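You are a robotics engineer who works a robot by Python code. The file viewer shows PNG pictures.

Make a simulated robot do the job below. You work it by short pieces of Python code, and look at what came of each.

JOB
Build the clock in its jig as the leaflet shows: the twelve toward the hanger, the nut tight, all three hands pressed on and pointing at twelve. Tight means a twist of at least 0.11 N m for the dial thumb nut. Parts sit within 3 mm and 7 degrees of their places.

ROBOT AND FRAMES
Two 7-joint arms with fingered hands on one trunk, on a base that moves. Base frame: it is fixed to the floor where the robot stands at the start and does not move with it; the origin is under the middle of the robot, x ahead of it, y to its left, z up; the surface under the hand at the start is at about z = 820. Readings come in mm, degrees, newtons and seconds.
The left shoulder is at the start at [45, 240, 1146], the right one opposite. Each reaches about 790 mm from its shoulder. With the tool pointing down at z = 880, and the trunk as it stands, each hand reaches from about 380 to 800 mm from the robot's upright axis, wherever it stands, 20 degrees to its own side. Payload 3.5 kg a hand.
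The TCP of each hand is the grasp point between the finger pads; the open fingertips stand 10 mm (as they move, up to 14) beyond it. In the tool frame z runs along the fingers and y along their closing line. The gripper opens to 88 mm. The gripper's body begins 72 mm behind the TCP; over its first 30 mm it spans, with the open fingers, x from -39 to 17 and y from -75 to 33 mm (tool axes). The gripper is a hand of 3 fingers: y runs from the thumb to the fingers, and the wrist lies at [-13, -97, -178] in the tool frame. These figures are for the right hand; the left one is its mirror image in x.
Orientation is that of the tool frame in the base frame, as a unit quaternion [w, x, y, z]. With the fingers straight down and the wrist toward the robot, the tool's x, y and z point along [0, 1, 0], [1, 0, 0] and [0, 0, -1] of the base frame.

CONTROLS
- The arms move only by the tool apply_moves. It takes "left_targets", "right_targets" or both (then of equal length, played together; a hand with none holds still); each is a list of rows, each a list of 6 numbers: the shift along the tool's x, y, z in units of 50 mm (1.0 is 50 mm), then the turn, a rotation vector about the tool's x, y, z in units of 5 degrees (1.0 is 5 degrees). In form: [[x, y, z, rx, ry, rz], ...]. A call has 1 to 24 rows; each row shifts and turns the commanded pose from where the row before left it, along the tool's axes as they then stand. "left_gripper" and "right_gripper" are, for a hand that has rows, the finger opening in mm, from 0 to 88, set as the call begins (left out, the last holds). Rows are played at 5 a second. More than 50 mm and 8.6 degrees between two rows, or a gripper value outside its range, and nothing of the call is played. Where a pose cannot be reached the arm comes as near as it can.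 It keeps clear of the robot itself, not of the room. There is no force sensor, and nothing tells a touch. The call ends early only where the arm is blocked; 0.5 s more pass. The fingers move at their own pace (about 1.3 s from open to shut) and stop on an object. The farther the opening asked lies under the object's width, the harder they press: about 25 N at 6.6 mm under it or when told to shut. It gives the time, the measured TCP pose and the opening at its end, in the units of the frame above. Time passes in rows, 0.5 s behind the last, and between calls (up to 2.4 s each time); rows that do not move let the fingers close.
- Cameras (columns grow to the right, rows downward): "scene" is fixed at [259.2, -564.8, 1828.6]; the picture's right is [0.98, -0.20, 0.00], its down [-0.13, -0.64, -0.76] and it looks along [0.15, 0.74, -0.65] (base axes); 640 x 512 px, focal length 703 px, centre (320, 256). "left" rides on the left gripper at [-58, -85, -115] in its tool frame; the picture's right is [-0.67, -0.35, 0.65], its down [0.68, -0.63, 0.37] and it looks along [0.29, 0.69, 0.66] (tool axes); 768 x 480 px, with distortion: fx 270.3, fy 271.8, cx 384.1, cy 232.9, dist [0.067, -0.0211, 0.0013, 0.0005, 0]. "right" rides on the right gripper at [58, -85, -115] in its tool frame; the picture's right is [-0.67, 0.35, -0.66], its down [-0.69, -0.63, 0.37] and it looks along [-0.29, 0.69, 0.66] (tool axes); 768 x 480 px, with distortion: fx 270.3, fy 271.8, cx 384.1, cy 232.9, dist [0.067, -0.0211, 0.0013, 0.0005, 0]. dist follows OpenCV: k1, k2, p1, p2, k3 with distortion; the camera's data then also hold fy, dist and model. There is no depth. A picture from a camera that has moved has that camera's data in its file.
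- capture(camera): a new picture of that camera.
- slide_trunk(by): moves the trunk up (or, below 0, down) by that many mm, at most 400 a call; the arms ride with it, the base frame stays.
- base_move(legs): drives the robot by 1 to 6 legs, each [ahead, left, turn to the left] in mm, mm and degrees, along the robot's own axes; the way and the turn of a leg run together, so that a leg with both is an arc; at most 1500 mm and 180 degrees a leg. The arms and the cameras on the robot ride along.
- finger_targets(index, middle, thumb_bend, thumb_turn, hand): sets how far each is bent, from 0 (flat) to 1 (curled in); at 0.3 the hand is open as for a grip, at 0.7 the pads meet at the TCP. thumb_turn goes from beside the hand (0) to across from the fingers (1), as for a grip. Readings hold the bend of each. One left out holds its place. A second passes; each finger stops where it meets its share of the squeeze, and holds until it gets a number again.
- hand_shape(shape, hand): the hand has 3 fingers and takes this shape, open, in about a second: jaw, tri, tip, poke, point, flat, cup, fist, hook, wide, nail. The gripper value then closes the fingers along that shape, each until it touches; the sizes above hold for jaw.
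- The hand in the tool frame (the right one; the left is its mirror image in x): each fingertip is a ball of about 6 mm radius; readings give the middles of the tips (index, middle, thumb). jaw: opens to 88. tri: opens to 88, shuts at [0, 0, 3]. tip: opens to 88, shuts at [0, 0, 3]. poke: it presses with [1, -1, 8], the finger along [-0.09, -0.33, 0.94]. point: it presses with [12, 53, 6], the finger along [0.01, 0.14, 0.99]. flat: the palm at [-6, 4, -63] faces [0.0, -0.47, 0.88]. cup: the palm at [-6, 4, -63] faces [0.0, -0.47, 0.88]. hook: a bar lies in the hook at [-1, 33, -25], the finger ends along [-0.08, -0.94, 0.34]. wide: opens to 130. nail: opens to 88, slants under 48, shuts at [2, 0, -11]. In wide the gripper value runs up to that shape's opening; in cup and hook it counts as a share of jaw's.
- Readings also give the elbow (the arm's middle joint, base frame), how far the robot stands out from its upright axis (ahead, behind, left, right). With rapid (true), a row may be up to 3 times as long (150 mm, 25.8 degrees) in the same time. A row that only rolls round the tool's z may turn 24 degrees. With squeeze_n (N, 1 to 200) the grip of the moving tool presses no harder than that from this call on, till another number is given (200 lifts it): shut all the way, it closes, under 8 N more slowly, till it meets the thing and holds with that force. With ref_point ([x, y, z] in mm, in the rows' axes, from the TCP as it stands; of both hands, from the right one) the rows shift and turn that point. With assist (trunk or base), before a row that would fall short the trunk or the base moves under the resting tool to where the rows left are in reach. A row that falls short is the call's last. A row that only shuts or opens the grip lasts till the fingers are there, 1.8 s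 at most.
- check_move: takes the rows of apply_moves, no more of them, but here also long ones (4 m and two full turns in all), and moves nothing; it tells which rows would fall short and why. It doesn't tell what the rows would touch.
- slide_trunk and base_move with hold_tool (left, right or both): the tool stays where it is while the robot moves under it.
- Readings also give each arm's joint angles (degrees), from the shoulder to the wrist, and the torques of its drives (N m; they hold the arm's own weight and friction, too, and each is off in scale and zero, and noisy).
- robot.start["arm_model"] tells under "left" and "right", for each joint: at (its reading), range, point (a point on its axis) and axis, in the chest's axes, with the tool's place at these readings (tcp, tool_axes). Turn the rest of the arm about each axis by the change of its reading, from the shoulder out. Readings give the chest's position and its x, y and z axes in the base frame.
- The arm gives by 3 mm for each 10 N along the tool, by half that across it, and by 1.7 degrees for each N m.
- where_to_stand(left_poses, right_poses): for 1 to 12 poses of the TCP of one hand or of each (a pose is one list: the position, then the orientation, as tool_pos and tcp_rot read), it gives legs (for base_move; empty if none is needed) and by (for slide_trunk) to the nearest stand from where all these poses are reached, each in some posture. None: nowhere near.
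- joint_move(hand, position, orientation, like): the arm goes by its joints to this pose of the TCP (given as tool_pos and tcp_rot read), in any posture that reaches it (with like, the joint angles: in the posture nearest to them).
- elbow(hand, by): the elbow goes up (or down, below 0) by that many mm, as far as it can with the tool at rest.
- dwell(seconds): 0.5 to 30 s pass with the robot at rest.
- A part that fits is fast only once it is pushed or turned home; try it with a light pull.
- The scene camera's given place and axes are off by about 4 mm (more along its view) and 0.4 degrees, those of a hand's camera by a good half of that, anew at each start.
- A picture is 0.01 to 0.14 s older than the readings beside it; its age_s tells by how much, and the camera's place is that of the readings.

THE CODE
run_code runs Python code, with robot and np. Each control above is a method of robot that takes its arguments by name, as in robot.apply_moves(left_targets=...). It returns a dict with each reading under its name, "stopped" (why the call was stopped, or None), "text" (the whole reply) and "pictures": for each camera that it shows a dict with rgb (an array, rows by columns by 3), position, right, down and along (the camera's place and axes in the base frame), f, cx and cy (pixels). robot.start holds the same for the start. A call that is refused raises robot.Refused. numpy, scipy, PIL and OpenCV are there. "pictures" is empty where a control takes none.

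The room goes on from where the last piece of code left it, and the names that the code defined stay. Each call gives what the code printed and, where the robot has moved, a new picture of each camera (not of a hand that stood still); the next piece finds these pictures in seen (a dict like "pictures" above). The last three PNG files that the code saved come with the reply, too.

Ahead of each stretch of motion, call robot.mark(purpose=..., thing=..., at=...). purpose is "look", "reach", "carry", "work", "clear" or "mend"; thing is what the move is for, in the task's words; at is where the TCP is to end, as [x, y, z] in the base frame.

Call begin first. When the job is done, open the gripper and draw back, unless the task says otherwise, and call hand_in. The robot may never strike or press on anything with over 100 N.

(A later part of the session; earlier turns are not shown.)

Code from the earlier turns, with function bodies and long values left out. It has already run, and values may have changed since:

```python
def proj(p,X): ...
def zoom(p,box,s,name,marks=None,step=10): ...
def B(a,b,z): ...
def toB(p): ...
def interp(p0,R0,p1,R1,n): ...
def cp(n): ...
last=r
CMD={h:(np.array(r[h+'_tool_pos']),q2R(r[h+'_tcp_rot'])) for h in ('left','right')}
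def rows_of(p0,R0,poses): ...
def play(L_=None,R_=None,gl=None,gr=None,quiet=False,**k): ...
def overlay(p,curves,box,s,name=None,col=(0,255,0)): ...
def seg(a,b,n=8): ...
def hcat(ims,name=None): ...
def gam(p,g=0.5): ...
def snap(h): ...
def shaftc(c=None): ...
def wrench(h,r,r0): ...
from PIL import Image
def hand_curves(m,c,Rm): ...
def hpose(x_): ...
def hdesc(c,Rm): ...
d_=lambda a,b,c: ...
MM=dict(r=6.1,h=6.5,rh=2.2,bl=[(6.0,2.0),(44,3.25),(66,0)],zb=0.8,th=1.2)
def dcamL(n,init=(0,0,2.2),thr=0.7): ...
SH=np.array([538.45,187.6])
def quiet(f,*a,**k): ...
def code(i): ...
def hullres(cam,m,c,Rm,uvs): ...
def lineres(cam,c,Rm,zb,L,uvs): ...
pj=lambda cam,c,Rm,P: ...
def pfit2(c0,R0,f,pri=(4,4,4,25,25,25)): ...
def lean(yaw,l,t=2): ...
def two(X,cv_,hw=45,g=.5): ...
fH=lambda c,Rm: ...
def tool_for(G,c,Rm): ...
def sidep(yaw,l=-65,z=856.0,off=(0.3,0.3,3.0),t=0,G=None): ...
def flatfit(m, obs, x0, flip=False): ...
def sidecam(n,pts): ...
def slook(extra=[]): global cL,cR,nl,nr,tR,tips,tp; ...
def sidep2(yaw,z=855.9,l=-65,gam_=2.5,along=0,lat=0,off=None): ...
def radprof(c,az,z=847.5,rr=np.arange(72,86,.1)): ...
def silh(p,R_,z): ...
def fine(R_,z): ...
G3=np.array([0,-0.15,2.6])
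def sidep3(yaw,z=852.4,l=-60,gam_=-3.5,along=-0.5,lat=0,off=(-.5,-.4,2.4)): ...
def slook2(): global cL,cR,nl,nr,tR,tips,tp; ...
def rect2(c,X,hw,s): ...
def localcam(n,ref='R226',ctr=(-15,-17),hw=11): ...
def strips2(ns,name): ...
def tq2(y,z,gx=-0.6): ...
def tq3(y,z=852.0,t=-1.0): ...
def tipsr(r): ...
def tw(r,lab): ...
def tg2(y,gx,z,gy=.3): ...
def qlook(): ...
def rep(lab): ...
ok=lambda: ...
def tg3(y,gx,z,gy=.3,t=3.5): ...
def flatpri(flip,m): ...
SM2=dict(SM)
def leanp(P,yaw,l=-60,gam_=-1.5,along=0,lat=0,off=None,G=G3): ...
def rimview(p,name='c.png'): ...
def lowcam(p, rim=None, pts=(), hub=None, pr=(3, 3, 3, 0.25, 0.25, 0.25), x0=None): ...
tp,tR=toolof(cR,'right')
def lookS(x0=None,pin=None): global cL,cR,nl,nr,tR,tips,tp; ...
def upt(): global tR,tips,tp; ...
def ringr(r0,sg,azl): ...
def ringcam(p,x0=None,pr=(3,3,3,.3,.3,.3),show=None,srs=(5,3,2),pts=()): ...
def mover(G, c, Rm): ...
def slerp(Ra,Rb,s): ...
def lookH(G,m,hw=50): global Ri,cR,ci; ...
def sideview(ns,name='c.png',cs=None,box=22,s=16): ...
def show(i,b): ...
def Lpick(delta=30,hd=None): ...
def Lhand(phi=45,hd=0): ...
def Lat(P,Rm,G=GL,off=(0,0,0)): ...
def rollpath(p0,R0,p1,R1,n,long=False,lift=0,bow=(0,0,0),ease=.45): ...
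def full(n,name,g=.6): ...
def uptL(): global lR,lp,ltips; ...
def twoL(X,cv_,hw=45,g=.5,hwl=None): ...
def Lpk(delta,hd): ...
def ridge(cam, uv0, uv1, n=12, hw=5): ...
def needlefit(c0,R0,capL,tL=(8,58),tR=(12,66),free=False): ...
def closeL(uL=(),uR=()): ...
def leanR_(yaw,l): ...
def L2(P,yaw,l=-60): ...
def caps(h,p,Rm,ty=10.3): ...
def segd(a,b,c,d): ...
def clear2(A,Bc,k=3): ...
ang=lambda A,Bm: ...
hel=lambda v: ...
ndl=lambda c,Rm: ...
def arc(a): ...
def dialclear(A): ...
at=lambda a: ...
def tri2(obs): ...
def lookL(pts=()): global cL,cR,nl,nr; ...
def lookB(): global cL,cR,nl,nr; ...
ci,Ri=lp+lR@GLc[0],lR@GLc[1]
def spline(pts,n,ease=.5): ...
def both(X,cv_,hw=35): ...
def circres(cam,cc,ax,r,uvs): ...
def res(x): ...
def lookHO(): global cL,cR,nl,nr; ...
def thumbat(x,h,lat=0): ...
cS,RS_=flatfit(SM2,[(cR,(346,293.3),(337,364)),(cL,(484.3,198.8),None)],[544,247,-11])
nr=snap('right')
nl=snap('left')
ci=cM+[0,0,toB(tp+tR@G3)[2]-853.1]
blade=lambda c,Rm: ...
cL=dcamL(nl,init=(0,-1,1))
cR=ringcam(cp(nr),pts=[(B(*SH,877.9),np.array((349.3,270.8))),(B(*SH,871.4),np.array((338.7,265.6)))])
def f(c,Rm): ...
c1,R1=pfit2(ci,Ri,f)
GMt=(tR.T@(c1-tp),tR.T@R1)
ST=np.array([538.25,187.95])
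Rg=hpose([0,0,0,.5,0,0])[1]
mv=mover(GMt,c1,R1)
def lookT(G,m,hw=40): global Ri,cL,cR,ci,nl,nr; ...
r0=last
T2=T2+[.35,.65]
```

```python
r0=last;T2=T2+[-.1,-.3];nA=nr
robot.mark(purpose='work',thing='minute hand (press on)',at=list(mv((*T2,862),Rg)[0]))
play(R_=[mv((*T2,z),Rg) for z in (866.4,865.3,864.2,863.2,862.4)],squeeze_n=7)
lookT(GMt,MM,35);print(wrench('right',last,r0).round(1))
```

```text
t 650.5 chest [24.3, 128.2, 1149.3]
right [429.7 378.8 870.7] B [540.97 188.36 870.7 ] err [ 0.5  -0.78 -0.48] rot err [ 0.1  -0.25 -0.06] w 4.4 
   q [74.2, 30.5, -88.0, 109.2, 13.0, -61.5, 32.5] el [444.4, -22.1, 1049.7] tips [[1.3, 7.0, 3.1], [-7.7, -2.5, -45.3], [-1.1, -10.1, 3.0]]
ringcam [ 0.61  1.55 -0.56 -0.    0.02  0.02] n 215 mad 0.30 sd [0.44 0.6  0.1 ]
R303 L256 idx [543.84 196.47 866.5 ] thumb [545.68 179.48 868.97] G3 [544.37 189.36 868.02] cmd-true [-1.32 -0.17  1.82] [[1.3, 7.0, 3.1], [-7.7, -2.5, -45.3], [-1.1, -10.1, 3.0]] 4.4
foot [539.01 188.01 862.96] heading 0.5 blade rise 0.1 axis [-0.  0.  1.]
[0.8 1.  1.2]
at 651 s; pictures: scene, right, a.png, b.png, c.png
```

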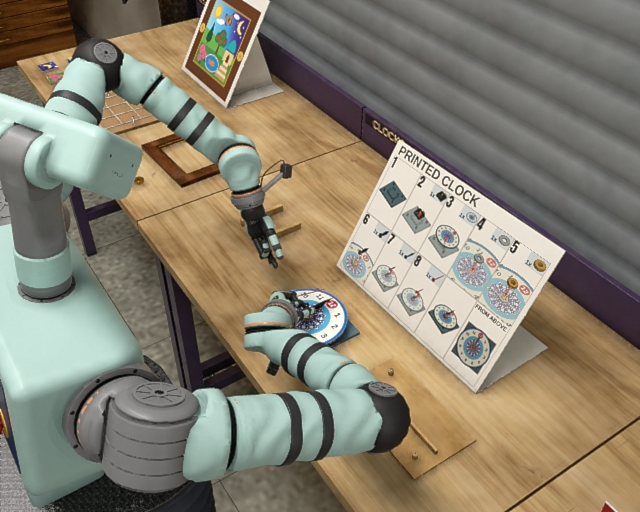

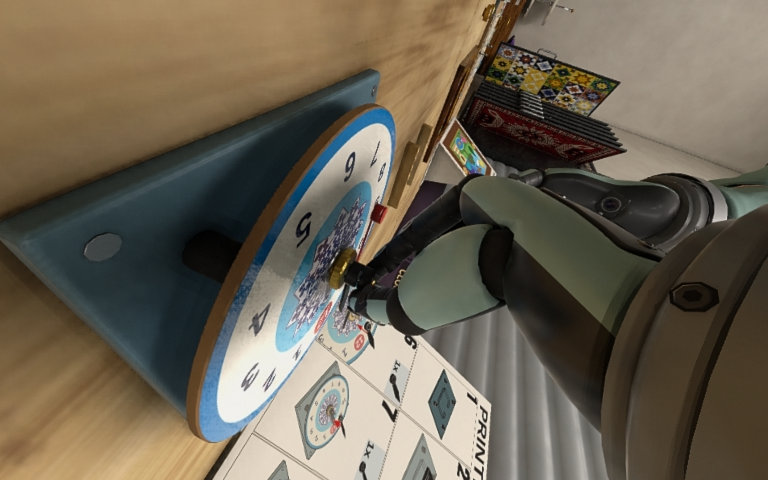

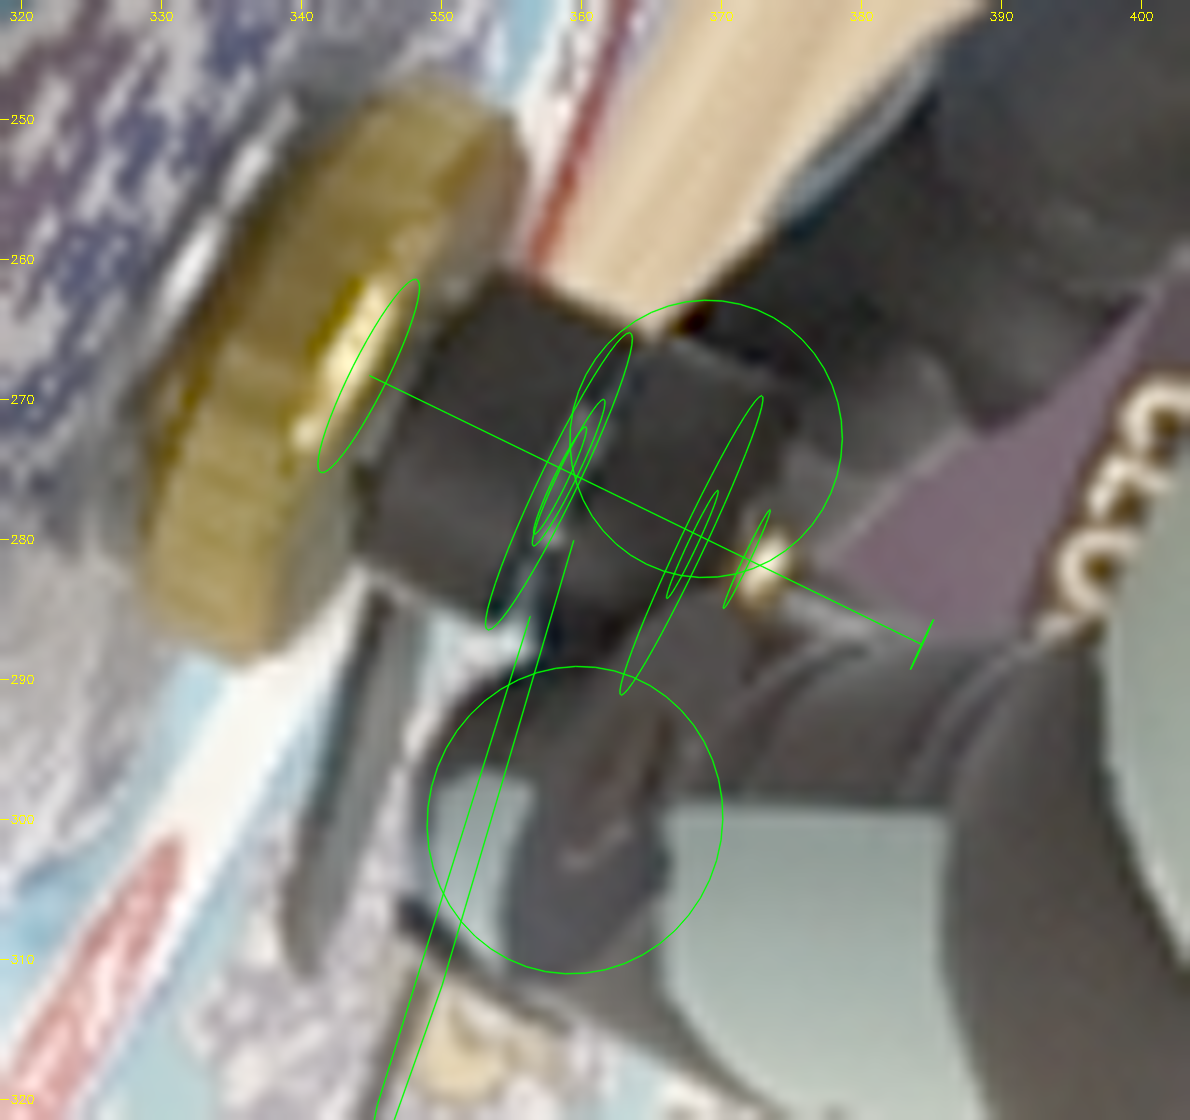

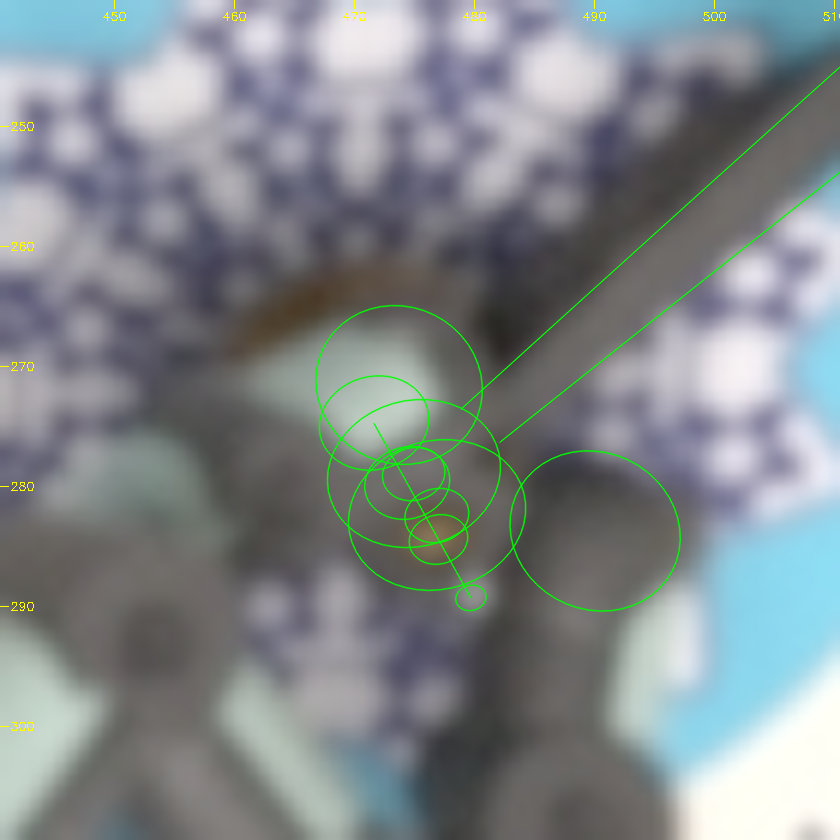

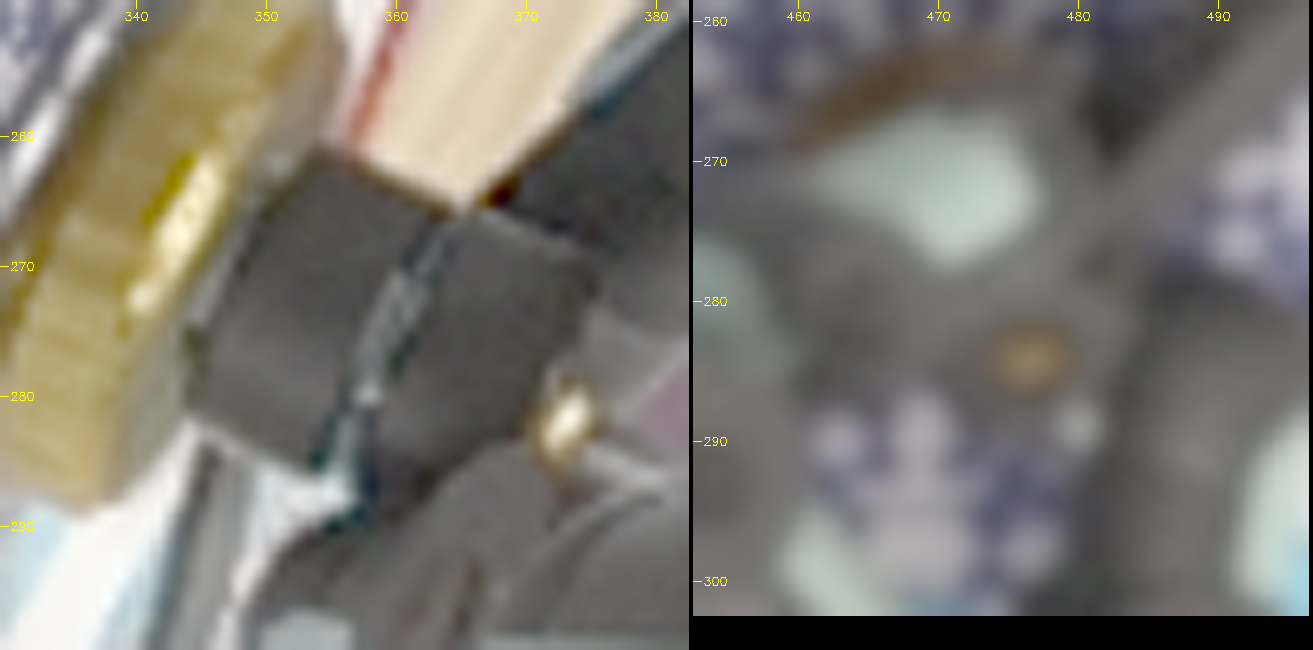

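```python
def stackview(ns,name='c.png',s=15,box=20,zs=(857.4,862.8,864.5,870.1,871.4)):
    ims=[]
    for n in ns:
        c=quiet(ringcam,cp(n));uv=proj(c,B(*ST,866))[0].astype(int);u=toB(B(*ST,866)-c['position']);u[2]=0;u/=np.linalg.norm(u);t=d_(-u[1],u[0],0)
        ims.append(overlay(gam(c,.33),[seg(B(*ST,z)+t*6.3,B(*ST,z)+t*9) for z in zs],(uv[0]-box,uv[1]-box,uv[0]+box,uv[1]+box),s))
    Image.fromarray(hcat(ims)).save(name)
stackview([nA,nr])
Image.fromarray(overlay(gam(cR,.4),[seg(B(*ST,z),B(*ST,z)+hpose([0,0,0,.5,0,0])[1][:,0]*66) for z in (863.2,865.2,867.2)],(330,300,365,340),22)).save('a.png')
Image.fromarray(overlay(gam(cL,.6),hand_curves(MM,B(*ST,864.4),Rg)[:1],(465,220,545,295),12)).save('b.png')
```

```text
at 651 s; pictures: c.png, a.png, b.png
```

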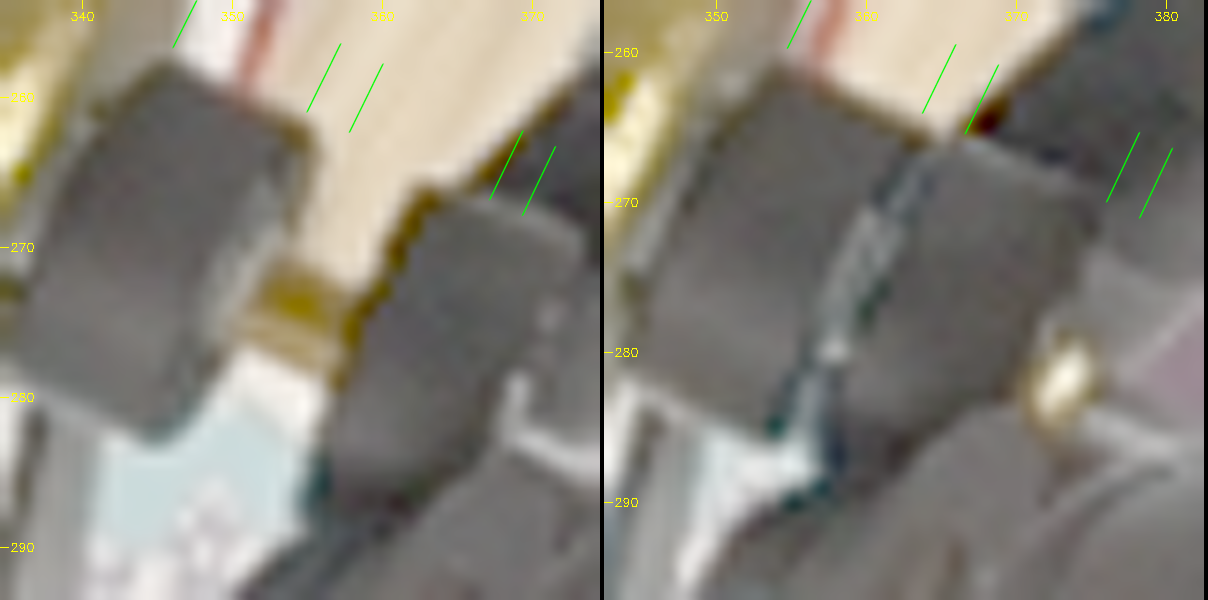

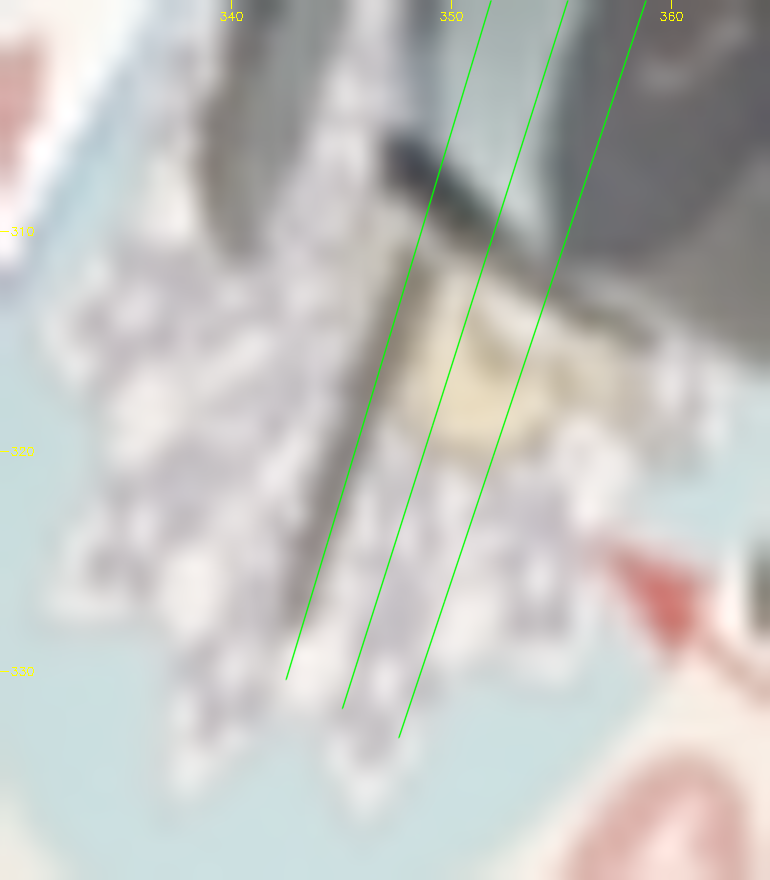

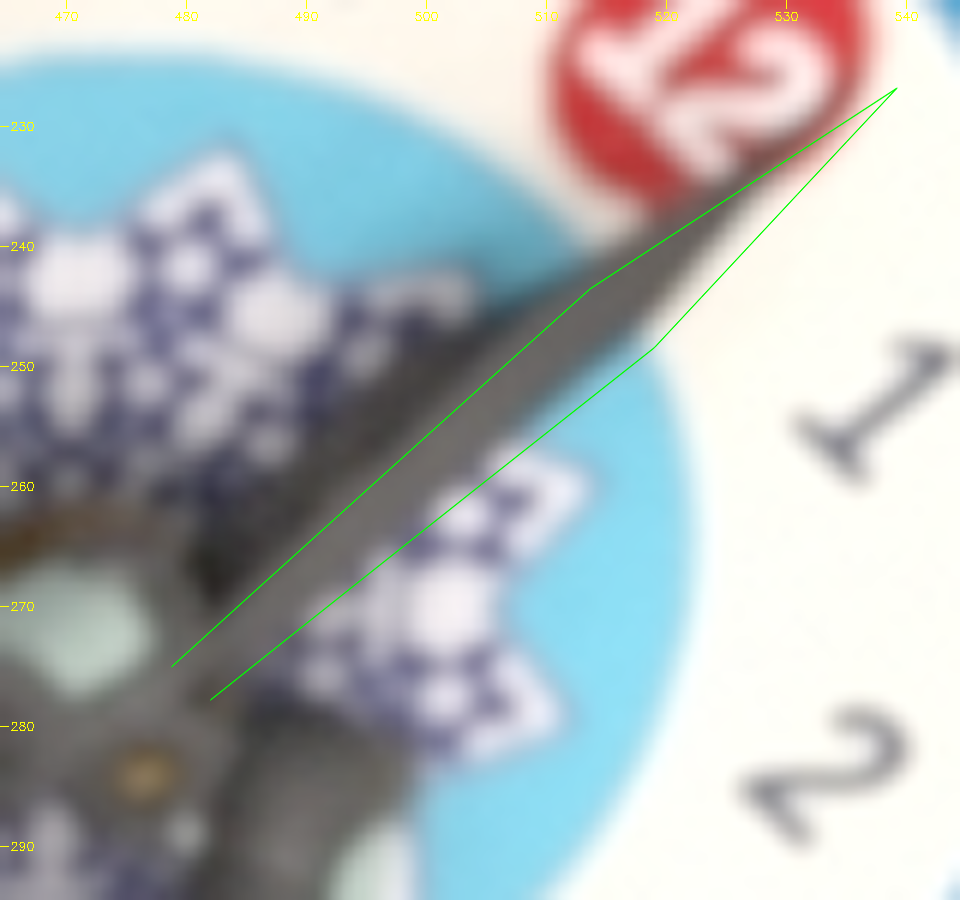

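```python
nB=nr;T2=T2+[-.7,0]
play(R_=[mv((*T2,z),Rg) for z in (862.2,861.4,860.6,859.9)],squeeze_n=10)
lookT(GMt,MM,35);print(wrench('right',last,r0).round(1))
stackview([nB,nr])
def bladeview(name='b.png'):Image.fromarray(hcat([overlay(gam(cR,.4),[seg(B(*ST,z),B(*ST,z)+hpose([0,0,0,.5,0,0])[1][:,0]*66) for z in (863.2,865.2,867.2)],(330,300,365,345),14),overlay(gam(cL,.6),hand_curves(MM,B(*ST,864.4),Rg)[:1],(465,220,545,295),8)])).save(name)
bladeview()
```

```text
t 651.6 chest [23.7, 127.5, 1148.9]
right [430.7 378.5 868.8] B [541.79 187.71 868.8 ] err [ 2.15 -0.82  0.12] rot err [ 0.4   0.08 -0.24] w 4.8 
   q [73.8, 30.5, -87.9, 109.0, 12.6, -61.0, 32.7] el [448.8, -23.2, 1051.5] tips [[1.6, 6.1, 2.5], [-6.7, -1.8, -48.6], [-1.7, -8.7, 2.0]]
ringcam [ 0.92  0.64 -0.77 -0.15  0.26 -0.  ] n 213 mad 0.35 sd [0.44 0.59 0.1 ]
R304 L257 idx [544.38 195.26 864.55] thumb [546.24 180.57 867.84] G3 [545.54 189.07 865.96] cmd-true [-3.2   0.12  1.39] [[1.6, 6.1, 2.5], [-6.7, -1.8, -48.6], [-1.7, -8.7, 2.0]] 4.8
foot [540.13 187.76 860.93] heading 0.4 blade rise -0.5 axis [ 0.01 -0.    1.  ]
[ 4.3 -1.   4.8]
at 652 s; pictures: scene, a.png, c.png, b.png
```

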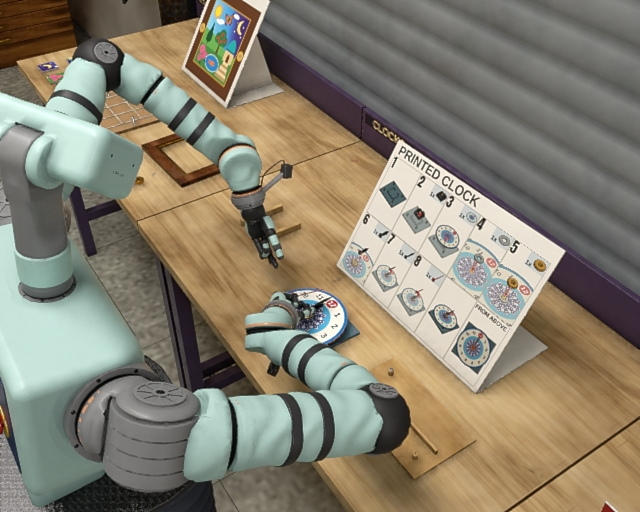

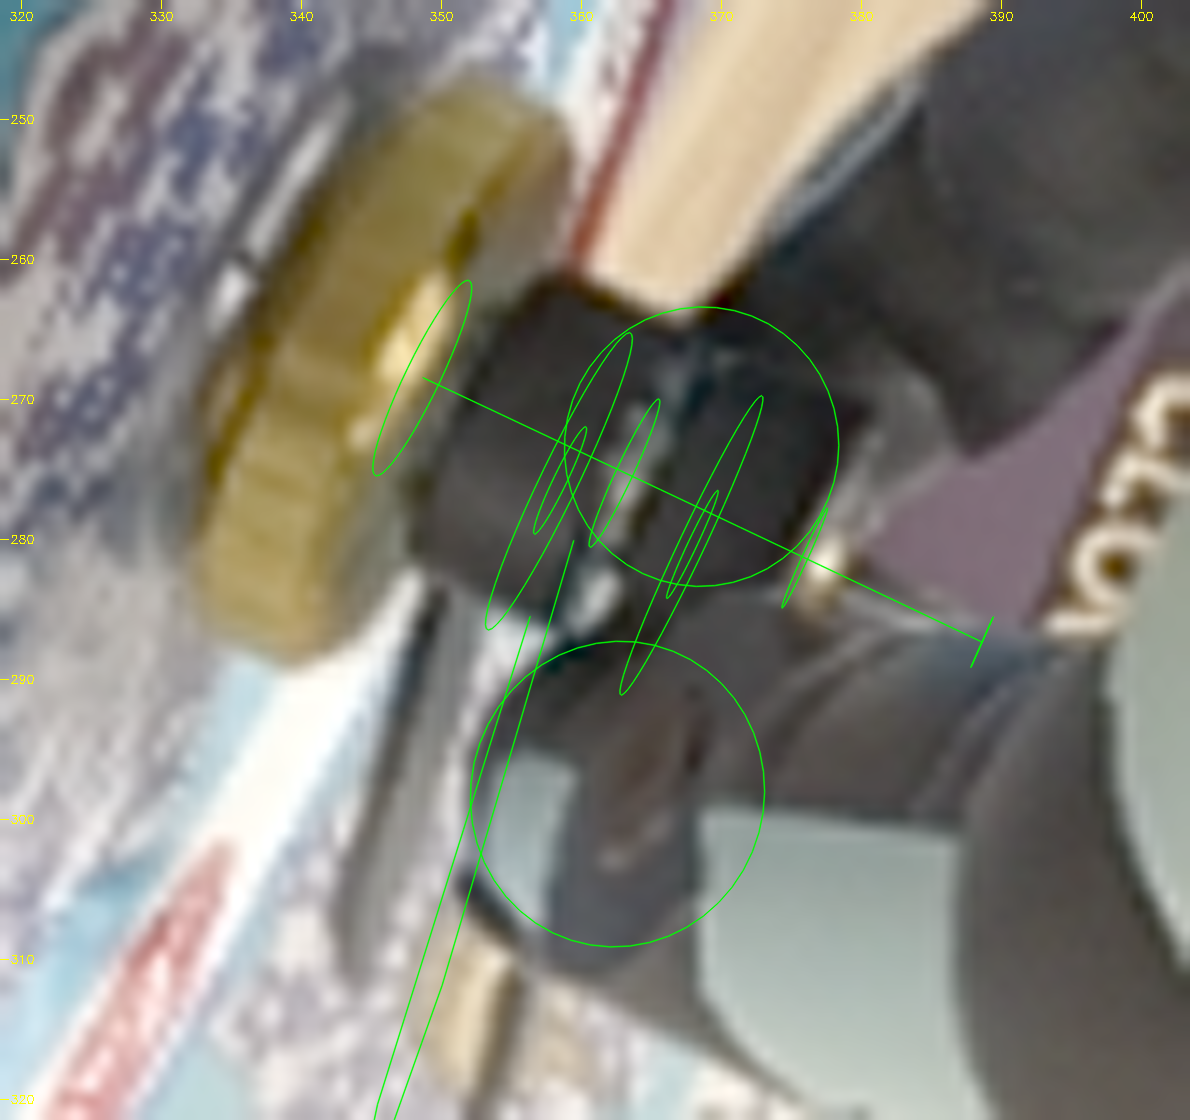

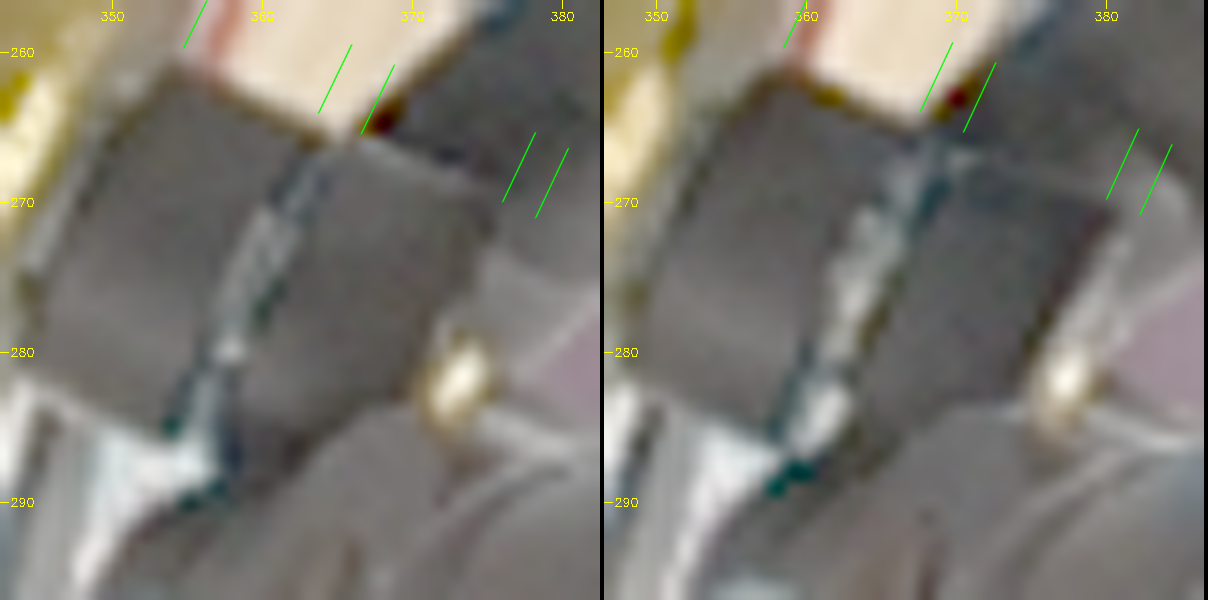

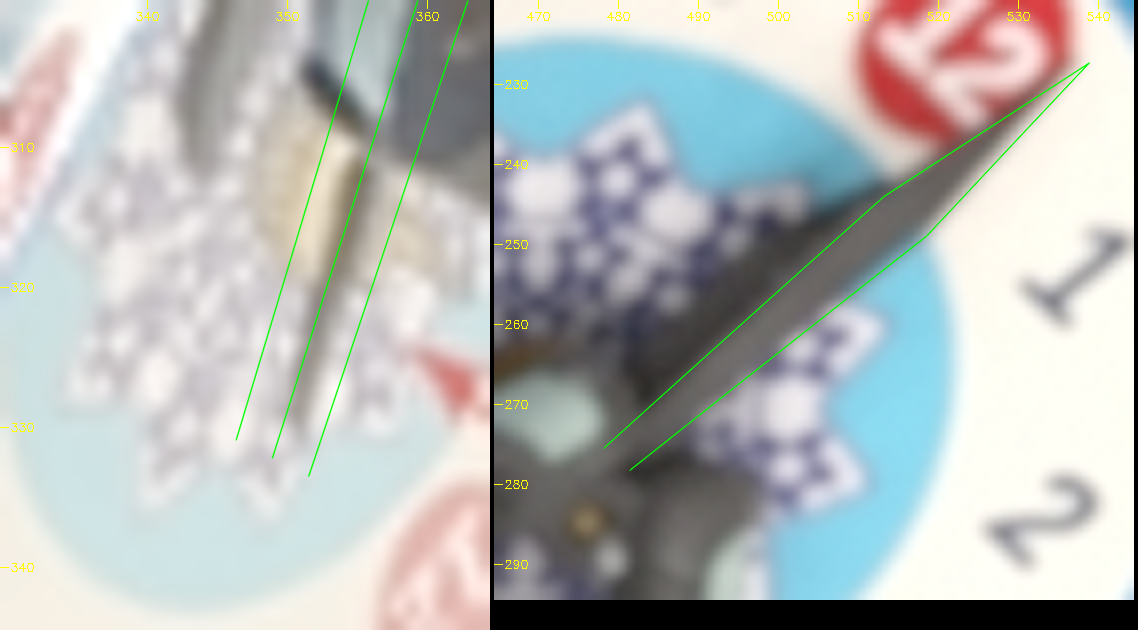

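```python
pR,RR=CMD['right'];pL,RL=CMD['left']
YS=84;SB=toB(cS)[:2]
OL=np.array([-.7,-.4,1.8])
fin=leanp((*SB,856),YS)
rel=[(pR+d_(.5,0,dz),RR) for dz in (1.2,2.2,3)]
P_,e=spline([rel[-1][0],rel[-1][0]+d_(-1,0,14),rel[-1][0]+d_(-1,12,23),fin[0]+d_(0,-14,24),fin[0]+[0,0,9],fin[0]+[0,0,2]],12,ease=.4)
psR=rel+[(p_,slerp(RR,fin[1],x)) for p_,x in zip(P_,e)]+[fin]
pV2=pL+d_(8,4,18);psL=[(pL,RL)]*3+interp(pL,RL,pV2,RL,4)
stack=[('nut',B(*SH,844),B(*SH,846),12.5),('hub',B(*SH,856),B(*SH,866),7),('pin',B(*SH,870),B(*SH,877),1.3),('blade',B(*SH,865.4)+d_(7,0,0),B(*SH,865.4)+d_(66,1,0),3)]
sec=[('cap',cS+[0,0,3],cS+[0,0,4],7.2)]+ndl(cS,RS_)
for i,(p_,R_) in enumerate(psR):
    Bq=caps('right',p_-d_(*OL),R_,min(19.5,8+4*(i+1)));print(toB(p_+R_@G3-d_(*OL)).round(),clear2(Bq,stack+sec,2),'|',dialclear(Bq),clear2(caps('left',*psL[min(i,6)],21),Bq,1))
print(robot.check_move(left_targets=rows_of(pL,RL,psL+[psL[-1]]*9),right_targets=rows_of(pR,RR,psR))['text'][:60])
```

```text
[544. 190. 867.] tt-hub -1.7 tt-blade 1.1 | it 12.8 it-i1 60.5
[544. 190. 868.] tt-hub 2.1 tt-blade 5.2 | it 13.7 it-i1 57.2
[544. 190. 869.] tt-hub 5.5 tt-blade 8.7 | it 14.5 it-i1 54.0
[543. 189. 874.] tt-hub 7.8 it-hub 9.5 | it 20.0 it-i1 55.1
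[543. 189. 880.] tt-hub 10.8 tt-pin 11.7 | it 26.5 it-i1 54.8
[542. 193. 887.] tt-pin 10.6 tt-hub 12.7 | it 32.8 it-i1 51.9
[542. 200. 891.] tt-pin 9.0 tt-hub 13.5 | it 37.3 it-i1 47.0
[543. 208. 892.] tt-pin 8.5 t2-pin 12.3 | it 38.4 it-i1 39.7
[544. 217. 890.] tt-pin 9.4 t2-pin 10.0 | it 36.3 it-i1 35.2
[544. 225. 885.] t2-pin 9.8 tt-pin 11.5 | tt 31.8 it-m1 33.5
[545. 233. 880.] t2-pin 13.4 t2-hub 13.6 | tt 26.3 it-m1 30.5
[545. 241. 875.] it-cap 13.5 t2-hub 16.7 | tt 20.9 it-m1 30.1
[545. 246. 869.] it-cap 12.2 tt-cap 13.9 | tt 15.3 it-m1 32.4
[545. 247. 863.] tt-cap 9.1 it-cap 10.1 | tt 9.4 it-m1 36.5
[545. 247. 858.] tt-cap 7.1 it-cap 7.6 | tt 4.0 it-m1 40.8
[545. 247. 856.] tt-cap 6.6 it-cap 7.0 | tt 2.0 it-m1 42.5
every row is in reach
left fingertips at the last pose, as n
at 652 s; pictures: scene
```

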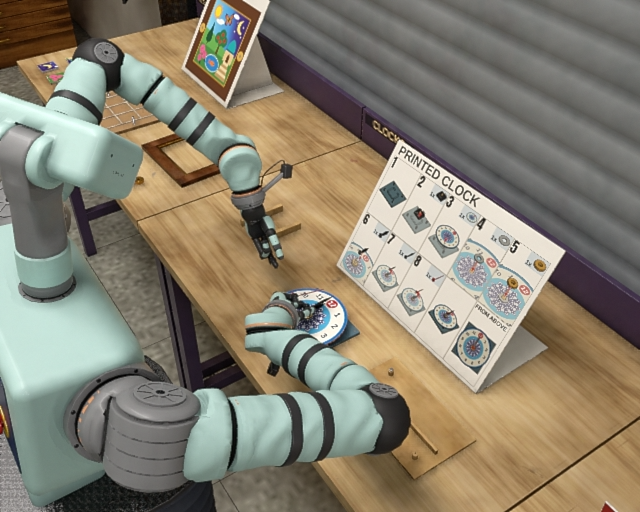

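```python
import time, inspect
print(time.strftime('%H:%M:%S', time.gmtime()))
print(len(psL), len(psR))
print('fin', toB(fin[0]))
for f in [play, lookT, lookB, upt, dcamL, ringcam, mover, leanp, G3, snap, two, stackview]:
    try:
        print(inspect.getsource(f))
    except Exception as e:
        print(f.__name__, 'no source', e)
```

```text
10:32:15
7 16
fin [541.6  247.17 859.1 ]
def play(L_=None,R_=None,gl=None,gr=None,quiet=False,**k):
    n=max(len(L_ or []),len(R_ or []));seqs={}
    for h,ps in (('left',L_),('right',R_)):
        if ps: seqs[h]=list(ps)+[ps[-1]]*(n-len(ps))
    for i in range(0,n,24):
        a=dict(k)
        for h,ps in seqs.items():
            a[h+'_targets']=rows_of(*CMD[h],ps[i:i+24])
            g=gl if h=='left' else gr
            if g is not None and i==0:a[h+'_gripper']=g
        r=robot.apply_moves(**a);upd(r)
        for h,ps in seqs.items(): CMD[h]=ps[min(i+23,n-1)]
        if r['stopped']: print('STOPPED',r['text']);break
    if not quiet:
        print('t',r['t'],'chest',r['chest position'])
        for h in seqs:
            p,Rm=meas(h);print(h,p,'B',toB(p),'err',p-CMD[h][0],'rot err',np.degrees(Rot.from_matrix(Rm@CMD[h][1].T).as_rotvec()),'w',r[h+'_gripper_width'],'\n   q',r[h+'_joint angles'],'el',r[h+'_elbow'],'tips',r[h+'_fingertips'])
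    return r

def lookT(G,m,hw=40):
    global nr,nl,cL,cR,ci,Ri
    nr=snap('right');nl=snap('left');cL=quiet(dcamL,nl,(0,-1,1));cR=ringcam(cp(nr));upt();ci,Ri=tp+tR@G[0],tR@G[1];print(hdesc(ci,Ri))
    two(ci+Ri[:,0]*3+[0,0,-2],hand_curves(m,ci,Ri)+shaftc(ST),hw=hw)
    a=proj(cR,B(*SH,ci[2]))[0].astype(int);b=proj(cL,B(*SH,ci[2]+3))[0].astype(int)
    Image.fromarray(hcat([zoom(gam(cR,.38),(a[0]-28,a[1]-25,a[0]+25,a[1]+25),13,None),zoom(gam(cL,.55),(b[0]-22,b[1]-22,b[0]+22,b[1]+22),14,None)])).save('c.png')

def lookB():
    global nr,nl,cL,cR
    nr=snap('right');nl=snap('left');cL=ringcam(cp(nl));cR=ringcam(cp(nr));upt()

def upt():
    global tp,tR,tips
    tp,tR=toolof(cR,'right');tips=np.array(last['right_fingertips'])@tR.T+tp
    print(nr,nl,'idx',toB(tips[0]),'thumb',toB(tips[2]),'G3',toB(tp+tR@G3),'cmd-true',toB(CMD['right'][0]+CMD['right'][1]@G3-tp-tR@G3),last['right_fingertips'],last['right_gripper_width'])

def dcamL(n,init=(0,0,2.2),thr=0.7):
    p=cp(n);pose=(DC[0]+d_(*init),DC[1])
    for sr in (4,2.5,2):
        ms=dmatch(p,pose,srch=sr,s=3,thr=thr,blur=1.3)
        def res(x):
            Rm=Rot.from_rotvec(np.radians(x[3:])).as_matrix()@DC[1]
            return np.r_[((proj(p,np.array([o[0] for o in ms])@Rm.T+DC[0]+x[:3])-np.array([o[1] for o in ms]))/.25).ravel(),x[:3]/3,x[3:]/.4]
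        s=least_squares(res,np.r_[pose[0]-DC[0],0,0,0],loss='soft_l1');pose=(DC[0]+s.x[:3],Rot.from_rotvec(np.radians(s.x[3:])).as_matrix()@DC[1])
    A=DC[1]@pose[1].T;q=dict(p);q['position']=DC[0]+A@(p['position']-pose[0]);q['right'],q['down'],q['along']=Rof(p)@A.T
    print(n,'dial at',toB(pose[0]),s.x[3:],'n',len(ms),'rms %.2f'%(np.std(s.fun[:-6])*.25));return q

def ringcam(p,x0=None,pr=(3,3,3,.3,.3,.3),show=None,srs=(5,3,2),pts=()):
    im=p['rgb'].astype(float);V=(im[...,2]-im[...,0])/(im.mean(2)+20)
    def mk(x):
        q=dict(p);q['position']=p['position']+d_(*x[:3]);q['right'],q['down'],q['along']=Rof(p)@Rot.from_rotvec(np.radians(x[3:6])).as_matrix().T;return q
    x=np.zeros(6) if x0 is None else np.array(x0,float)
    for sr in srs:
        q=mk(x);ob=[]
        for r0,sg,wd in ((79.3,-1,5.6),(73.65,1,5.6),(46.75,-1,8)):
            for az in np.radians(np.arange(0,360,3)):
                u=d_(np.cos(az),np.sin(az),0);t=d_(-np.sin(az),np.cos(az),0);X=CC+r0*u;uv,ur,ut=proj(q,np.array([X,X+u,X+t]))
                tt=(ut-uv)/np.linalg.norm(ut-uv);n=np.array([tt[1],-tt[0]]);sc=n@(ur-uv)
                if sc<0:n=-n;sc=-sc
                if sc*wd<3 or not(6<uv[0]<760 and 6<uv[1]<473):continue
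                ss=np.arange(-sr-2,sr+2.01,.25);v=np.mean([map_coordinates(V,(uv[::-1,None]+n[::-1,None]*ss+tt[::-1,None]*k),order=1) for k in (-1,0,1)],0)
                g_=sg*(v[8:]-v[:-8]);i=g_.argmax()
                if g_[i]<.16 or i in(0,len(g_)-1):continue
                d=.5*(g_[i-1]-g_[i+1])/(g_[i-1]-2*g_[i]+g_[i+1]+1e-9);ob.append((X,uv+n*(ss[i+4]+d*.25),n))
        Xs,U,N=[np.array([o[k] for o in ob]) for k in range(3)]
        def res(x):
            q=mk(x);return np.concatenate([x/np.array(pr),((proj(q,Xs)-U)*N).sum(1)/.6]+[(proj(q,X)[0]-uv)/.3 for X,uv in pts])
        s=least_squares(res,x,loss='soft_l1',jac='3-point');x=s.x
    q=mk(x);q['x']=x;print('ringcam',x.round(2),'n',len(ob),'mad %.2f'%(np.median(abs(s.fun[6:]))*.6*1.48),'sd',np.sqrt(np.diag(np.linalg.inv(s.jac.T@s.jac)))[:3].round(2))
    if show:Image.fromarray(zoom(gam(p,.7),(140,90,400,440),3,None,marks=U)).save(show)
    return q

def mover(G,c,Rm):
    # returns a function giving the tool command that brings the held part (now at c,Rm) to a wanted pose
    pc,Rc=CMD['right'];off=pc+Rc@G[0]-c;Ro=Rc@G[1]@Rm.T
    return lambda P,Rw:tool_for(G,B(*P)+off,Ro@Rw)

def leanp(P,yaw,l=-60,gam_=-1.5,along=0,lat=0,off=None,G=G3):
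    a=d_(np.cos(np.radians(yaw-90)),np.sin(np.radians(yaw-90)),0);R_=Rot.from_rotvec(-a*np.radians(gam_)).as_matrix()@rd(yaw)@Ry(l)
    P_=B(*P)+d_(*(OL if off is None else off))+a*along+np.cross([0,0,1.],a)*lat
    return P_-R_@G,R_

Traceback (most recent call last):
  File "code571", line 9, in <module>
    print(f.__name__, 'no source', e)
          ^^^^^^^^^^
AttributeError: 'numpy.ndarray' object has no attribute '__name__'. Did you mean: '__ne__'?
at 652 s; pictures: none, as the robot has not moved
```

```python
print('G3',G3,'OL',OL,'SB',SB,'cS',toB(cS),'ST',ST)
for p,R in psR: print(toB(p+R@G3))
import linecache
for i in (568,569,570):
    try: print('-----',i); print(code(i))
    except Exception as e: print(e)
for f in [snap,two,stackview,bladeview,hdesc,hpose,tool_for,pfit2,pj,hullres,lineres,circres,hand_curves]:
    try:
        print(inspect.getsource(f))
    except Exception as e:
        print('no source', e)
```

```text
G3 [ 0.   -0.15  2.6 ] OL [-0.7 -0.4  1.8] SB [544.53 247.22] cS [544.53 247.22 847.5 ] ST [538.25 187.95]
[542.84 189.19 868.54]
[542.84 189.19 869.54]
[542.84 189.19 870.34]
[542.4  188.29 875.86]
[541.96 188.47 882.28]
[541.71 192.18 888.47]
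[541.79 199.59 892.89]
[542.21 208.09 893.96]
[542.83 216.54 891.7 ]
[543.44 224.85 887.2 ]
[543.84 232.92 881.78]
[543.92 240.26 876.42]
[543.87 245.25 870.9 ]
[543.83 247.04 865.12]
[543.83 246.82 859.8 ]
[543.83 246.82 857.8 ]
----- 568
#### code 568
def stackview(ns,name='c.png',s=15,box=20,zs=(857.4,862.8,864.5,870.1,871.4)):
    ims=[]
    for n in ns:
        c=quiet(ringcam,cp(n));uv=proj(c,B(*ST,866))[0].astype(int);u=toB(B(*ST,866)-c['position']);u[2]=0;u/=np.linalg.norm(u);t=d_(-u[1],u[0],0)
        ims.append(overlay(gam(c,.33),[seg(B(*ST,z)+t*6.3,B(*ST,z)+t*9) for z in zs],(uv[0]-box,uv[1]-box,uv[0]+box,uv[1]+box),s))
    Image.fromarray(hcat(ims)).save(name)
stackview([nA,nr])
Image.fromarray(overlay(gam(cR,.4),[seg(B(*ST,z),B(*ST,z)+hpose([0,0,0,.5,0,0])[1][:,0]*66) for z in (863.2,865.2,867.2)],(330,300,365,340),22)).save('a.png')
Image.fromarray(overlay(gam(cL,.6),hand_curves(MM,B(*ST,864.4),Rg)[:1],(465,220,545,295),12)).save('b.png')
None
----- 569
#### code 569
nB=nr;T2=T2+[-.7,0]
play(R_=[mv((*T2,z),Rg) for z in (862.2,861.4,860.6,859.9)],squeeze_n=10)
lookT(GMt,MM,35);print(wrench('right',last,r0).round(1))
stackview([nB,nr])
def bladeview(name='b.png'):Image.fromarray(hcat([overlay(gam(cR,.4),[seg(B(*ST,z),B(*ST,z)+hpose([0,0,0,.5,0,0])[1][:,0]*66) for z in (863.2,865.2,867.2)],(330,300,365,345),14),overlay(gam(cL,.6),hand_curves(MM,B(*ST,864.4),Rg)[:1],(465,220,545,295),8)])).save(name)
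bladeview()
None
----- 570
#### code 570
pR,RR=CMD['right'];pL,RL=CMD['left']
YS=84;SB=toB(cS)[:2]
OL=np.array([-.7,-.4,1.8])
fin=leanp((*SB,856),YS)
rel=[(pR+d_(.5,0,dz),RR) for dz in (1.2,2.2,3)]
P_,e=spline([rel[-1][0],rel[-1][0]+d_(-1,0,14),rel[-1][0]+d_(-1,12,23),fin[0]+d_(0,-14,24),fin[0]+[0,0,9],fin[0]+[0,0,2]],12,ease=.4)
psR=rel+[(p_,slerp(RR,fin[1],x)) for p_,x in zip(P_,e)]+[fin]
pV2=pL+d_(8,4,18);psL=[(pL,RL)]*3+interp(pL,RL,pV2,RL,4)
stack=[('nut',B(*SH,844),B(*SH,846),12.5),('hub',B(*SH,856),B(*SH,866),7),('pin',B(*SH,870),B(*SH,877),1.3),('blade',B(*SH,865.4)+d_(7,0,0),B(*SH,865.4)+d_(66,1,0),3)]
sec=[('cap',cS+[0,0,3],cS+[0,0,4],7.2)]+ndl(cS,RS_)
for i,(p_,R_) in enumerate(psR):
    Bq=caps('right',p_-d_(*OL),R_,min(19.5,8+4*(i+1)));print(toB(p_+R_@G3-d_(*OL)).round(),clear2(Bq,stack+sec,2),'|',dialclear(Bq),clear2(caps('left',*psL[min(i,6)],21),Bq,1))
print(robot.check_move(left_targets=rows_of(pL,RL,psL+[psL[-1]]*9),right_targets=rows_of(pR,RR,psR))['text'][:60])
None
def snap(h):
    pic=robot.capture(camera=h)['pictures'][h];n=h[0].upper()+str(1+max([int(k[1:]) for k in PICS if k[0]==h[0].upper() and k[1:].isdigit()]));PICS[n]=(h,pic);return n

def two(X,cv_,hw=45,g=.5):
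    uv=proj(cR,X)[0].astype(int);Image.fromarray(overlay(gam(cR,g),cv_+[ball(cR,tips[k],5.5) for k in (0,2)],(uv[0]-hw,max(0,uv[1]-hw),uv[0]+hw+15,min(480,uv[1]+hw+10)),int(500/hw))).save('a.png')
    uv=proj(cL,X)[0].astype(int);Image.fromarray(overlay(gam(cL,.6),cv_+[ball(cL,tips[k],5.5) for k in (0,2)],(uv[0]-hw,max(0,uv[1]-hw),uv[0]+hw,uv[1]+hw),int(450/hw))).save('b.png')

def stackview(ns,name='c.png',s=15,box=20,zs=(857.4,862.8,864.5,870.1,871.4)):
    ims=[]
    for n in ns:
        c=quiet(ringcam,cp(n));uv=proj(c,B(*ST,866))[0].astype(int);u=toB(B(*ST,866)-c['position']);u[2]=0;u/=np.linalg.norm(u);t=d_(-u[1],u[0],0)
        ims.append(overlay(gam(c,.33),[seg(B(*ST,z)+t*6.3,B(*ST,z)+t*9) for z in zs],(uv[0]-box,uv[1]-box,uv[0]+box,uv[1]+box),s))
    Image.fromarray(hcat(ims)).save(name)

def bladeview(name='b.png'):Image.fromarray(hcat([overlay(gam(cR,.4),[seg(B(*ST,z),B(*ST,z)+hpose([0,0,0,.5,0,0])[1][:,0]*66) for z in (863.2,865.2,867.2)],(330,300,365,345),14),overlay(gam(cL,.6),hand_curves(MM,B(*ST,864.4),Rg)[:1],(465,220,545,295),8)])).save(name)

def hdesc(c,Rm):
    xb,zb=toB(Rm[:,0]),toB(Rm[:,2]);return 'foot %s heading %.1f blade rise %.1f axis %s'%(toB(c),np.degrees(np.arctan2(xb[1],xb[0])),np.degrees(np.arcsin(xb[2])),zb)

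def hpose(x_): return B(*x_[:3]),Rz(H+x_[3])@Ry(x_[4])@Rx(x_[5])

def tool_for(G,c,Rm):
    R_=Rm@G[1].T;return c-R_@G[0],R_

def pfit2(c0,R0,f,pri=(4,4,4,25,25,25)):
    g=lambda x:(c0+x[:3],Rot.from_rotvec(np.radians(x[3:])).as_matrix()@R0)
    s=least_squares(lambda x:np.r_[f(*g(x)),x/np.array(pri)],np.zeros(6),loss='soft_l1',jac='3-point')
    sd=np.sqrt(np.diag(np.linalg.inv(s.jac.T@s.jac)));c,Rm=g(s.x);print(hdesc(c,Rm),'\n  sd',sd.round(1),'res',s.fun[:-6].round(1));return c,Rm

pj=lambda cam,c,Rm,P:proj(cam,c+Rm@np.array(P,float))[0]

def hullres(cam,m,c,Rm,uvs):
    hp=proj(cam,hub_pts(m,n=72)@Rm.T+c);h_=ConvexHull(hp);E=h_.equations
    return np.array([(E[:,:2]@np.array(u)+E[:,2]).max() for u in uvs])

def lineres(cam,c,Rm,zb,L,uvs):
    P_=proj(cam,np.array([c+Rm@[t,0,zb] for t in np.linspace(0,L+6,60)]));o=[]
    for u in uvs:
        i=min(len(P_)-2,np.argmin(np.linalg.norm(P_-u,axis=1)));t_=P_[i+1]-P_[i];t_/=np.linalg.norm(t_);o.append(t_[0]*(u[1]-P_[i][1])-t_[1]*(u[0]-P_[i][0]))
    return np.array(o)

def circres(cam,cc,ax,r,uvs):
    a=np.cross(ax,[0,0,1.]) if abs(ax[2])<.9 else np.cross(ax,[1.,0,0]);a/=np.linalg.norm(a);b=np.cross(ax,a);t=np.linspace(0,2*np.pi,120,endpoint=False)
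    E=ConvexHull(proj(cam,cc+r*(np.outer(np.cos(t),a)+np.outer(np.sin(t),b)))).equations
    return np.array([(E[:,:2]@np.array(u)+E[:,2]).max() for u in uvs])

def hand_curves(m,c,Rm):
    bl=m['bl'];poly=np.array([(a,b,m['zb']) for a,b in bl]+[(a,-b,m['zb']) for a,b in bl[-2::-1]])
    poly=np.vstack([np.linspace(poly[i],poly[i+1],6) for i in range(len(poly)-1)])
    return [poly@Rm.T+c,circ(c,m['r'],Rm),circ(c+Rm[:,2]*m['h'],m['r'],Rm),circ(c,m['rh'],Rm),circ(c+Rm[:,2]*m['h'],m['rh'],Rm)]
at 652 s; pictures: none, as the robot has not moved
```

```python
robot.mark(purpose='reach',thing='second hand',at=[float(v) for v in fin[0]])
play(L_=psL,R_=psR,gr=26)
nr=snap('right');nl=snap('left');cL=quiet(dcamL,nl,(0,-1,1));cR=ringcam(cp(nr));upt()
two(cS+[0,0,4],hand_curves(SM2,cS,RS_),hw=45)
uv=proj(cL,B(560,215,860))[0].astype(int)
Image.fromarray(overlay(gam(cL,.6),hand_curves(MM,B(*ST,864.6),Rg)[:1],(uv[0]-80,uv[1]-70,uv[0]+80,uv[1]+70),6)).save('c.png')
```

```text
t 655.1 chest [24.3, 129.4, 1146.9]
left [390.4 452.  959.8] B [532.24 270.98 959.8 ] err [ 0.44 -3.08 -0.2 ] rot err [-0.26 -0.13 -0.19] w 30.2 
   q [120.6, 69.3, -128.1, 107.8, -56.2, 46.9, -74.6] el [105.4, 611.1, 1287.8] tips [[-0.7, 21.0, 2.8], [7.4, -3.0, -39.6], [-0.2, -21.3, 2.0]]
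right [407.1 433.4 858.5] B [540.68 247.45 858.5 ] err [-0.96 -0.09 -0.6 ] rot err [ 0.08 -0.23  0.22] w 26.2 
   q [72.1, 15.7, -85.9, 97.2, 12.9, -72.5, 39.2] el [411.9, 42.2, 1016.5] tips [[-0.6, 19.2, 4.7], [-7.1, -3.2, -40.0], [-0.4, -19.9, 2.5]]
ringcam [ 1.23  1.84 -0.77  0.14  0.02  0.04] n 96 mad 0.19 sd [0.17 0.67 0.11]
R305 L258 idx [549.06 267.41 855.91] thumb [543.22 228.69 855.73] G3 [545.04 248.36 855.89] cmd-true [-1.22 -1.54  1.91] [[-0.6, 19.2, 4.7], [-7.1, -3.2, -40.0], [-0.4, -19.9, 2.5]] 26.2
at 655 s; pictures: scene, right, left, a.png, b.png, c.png
```

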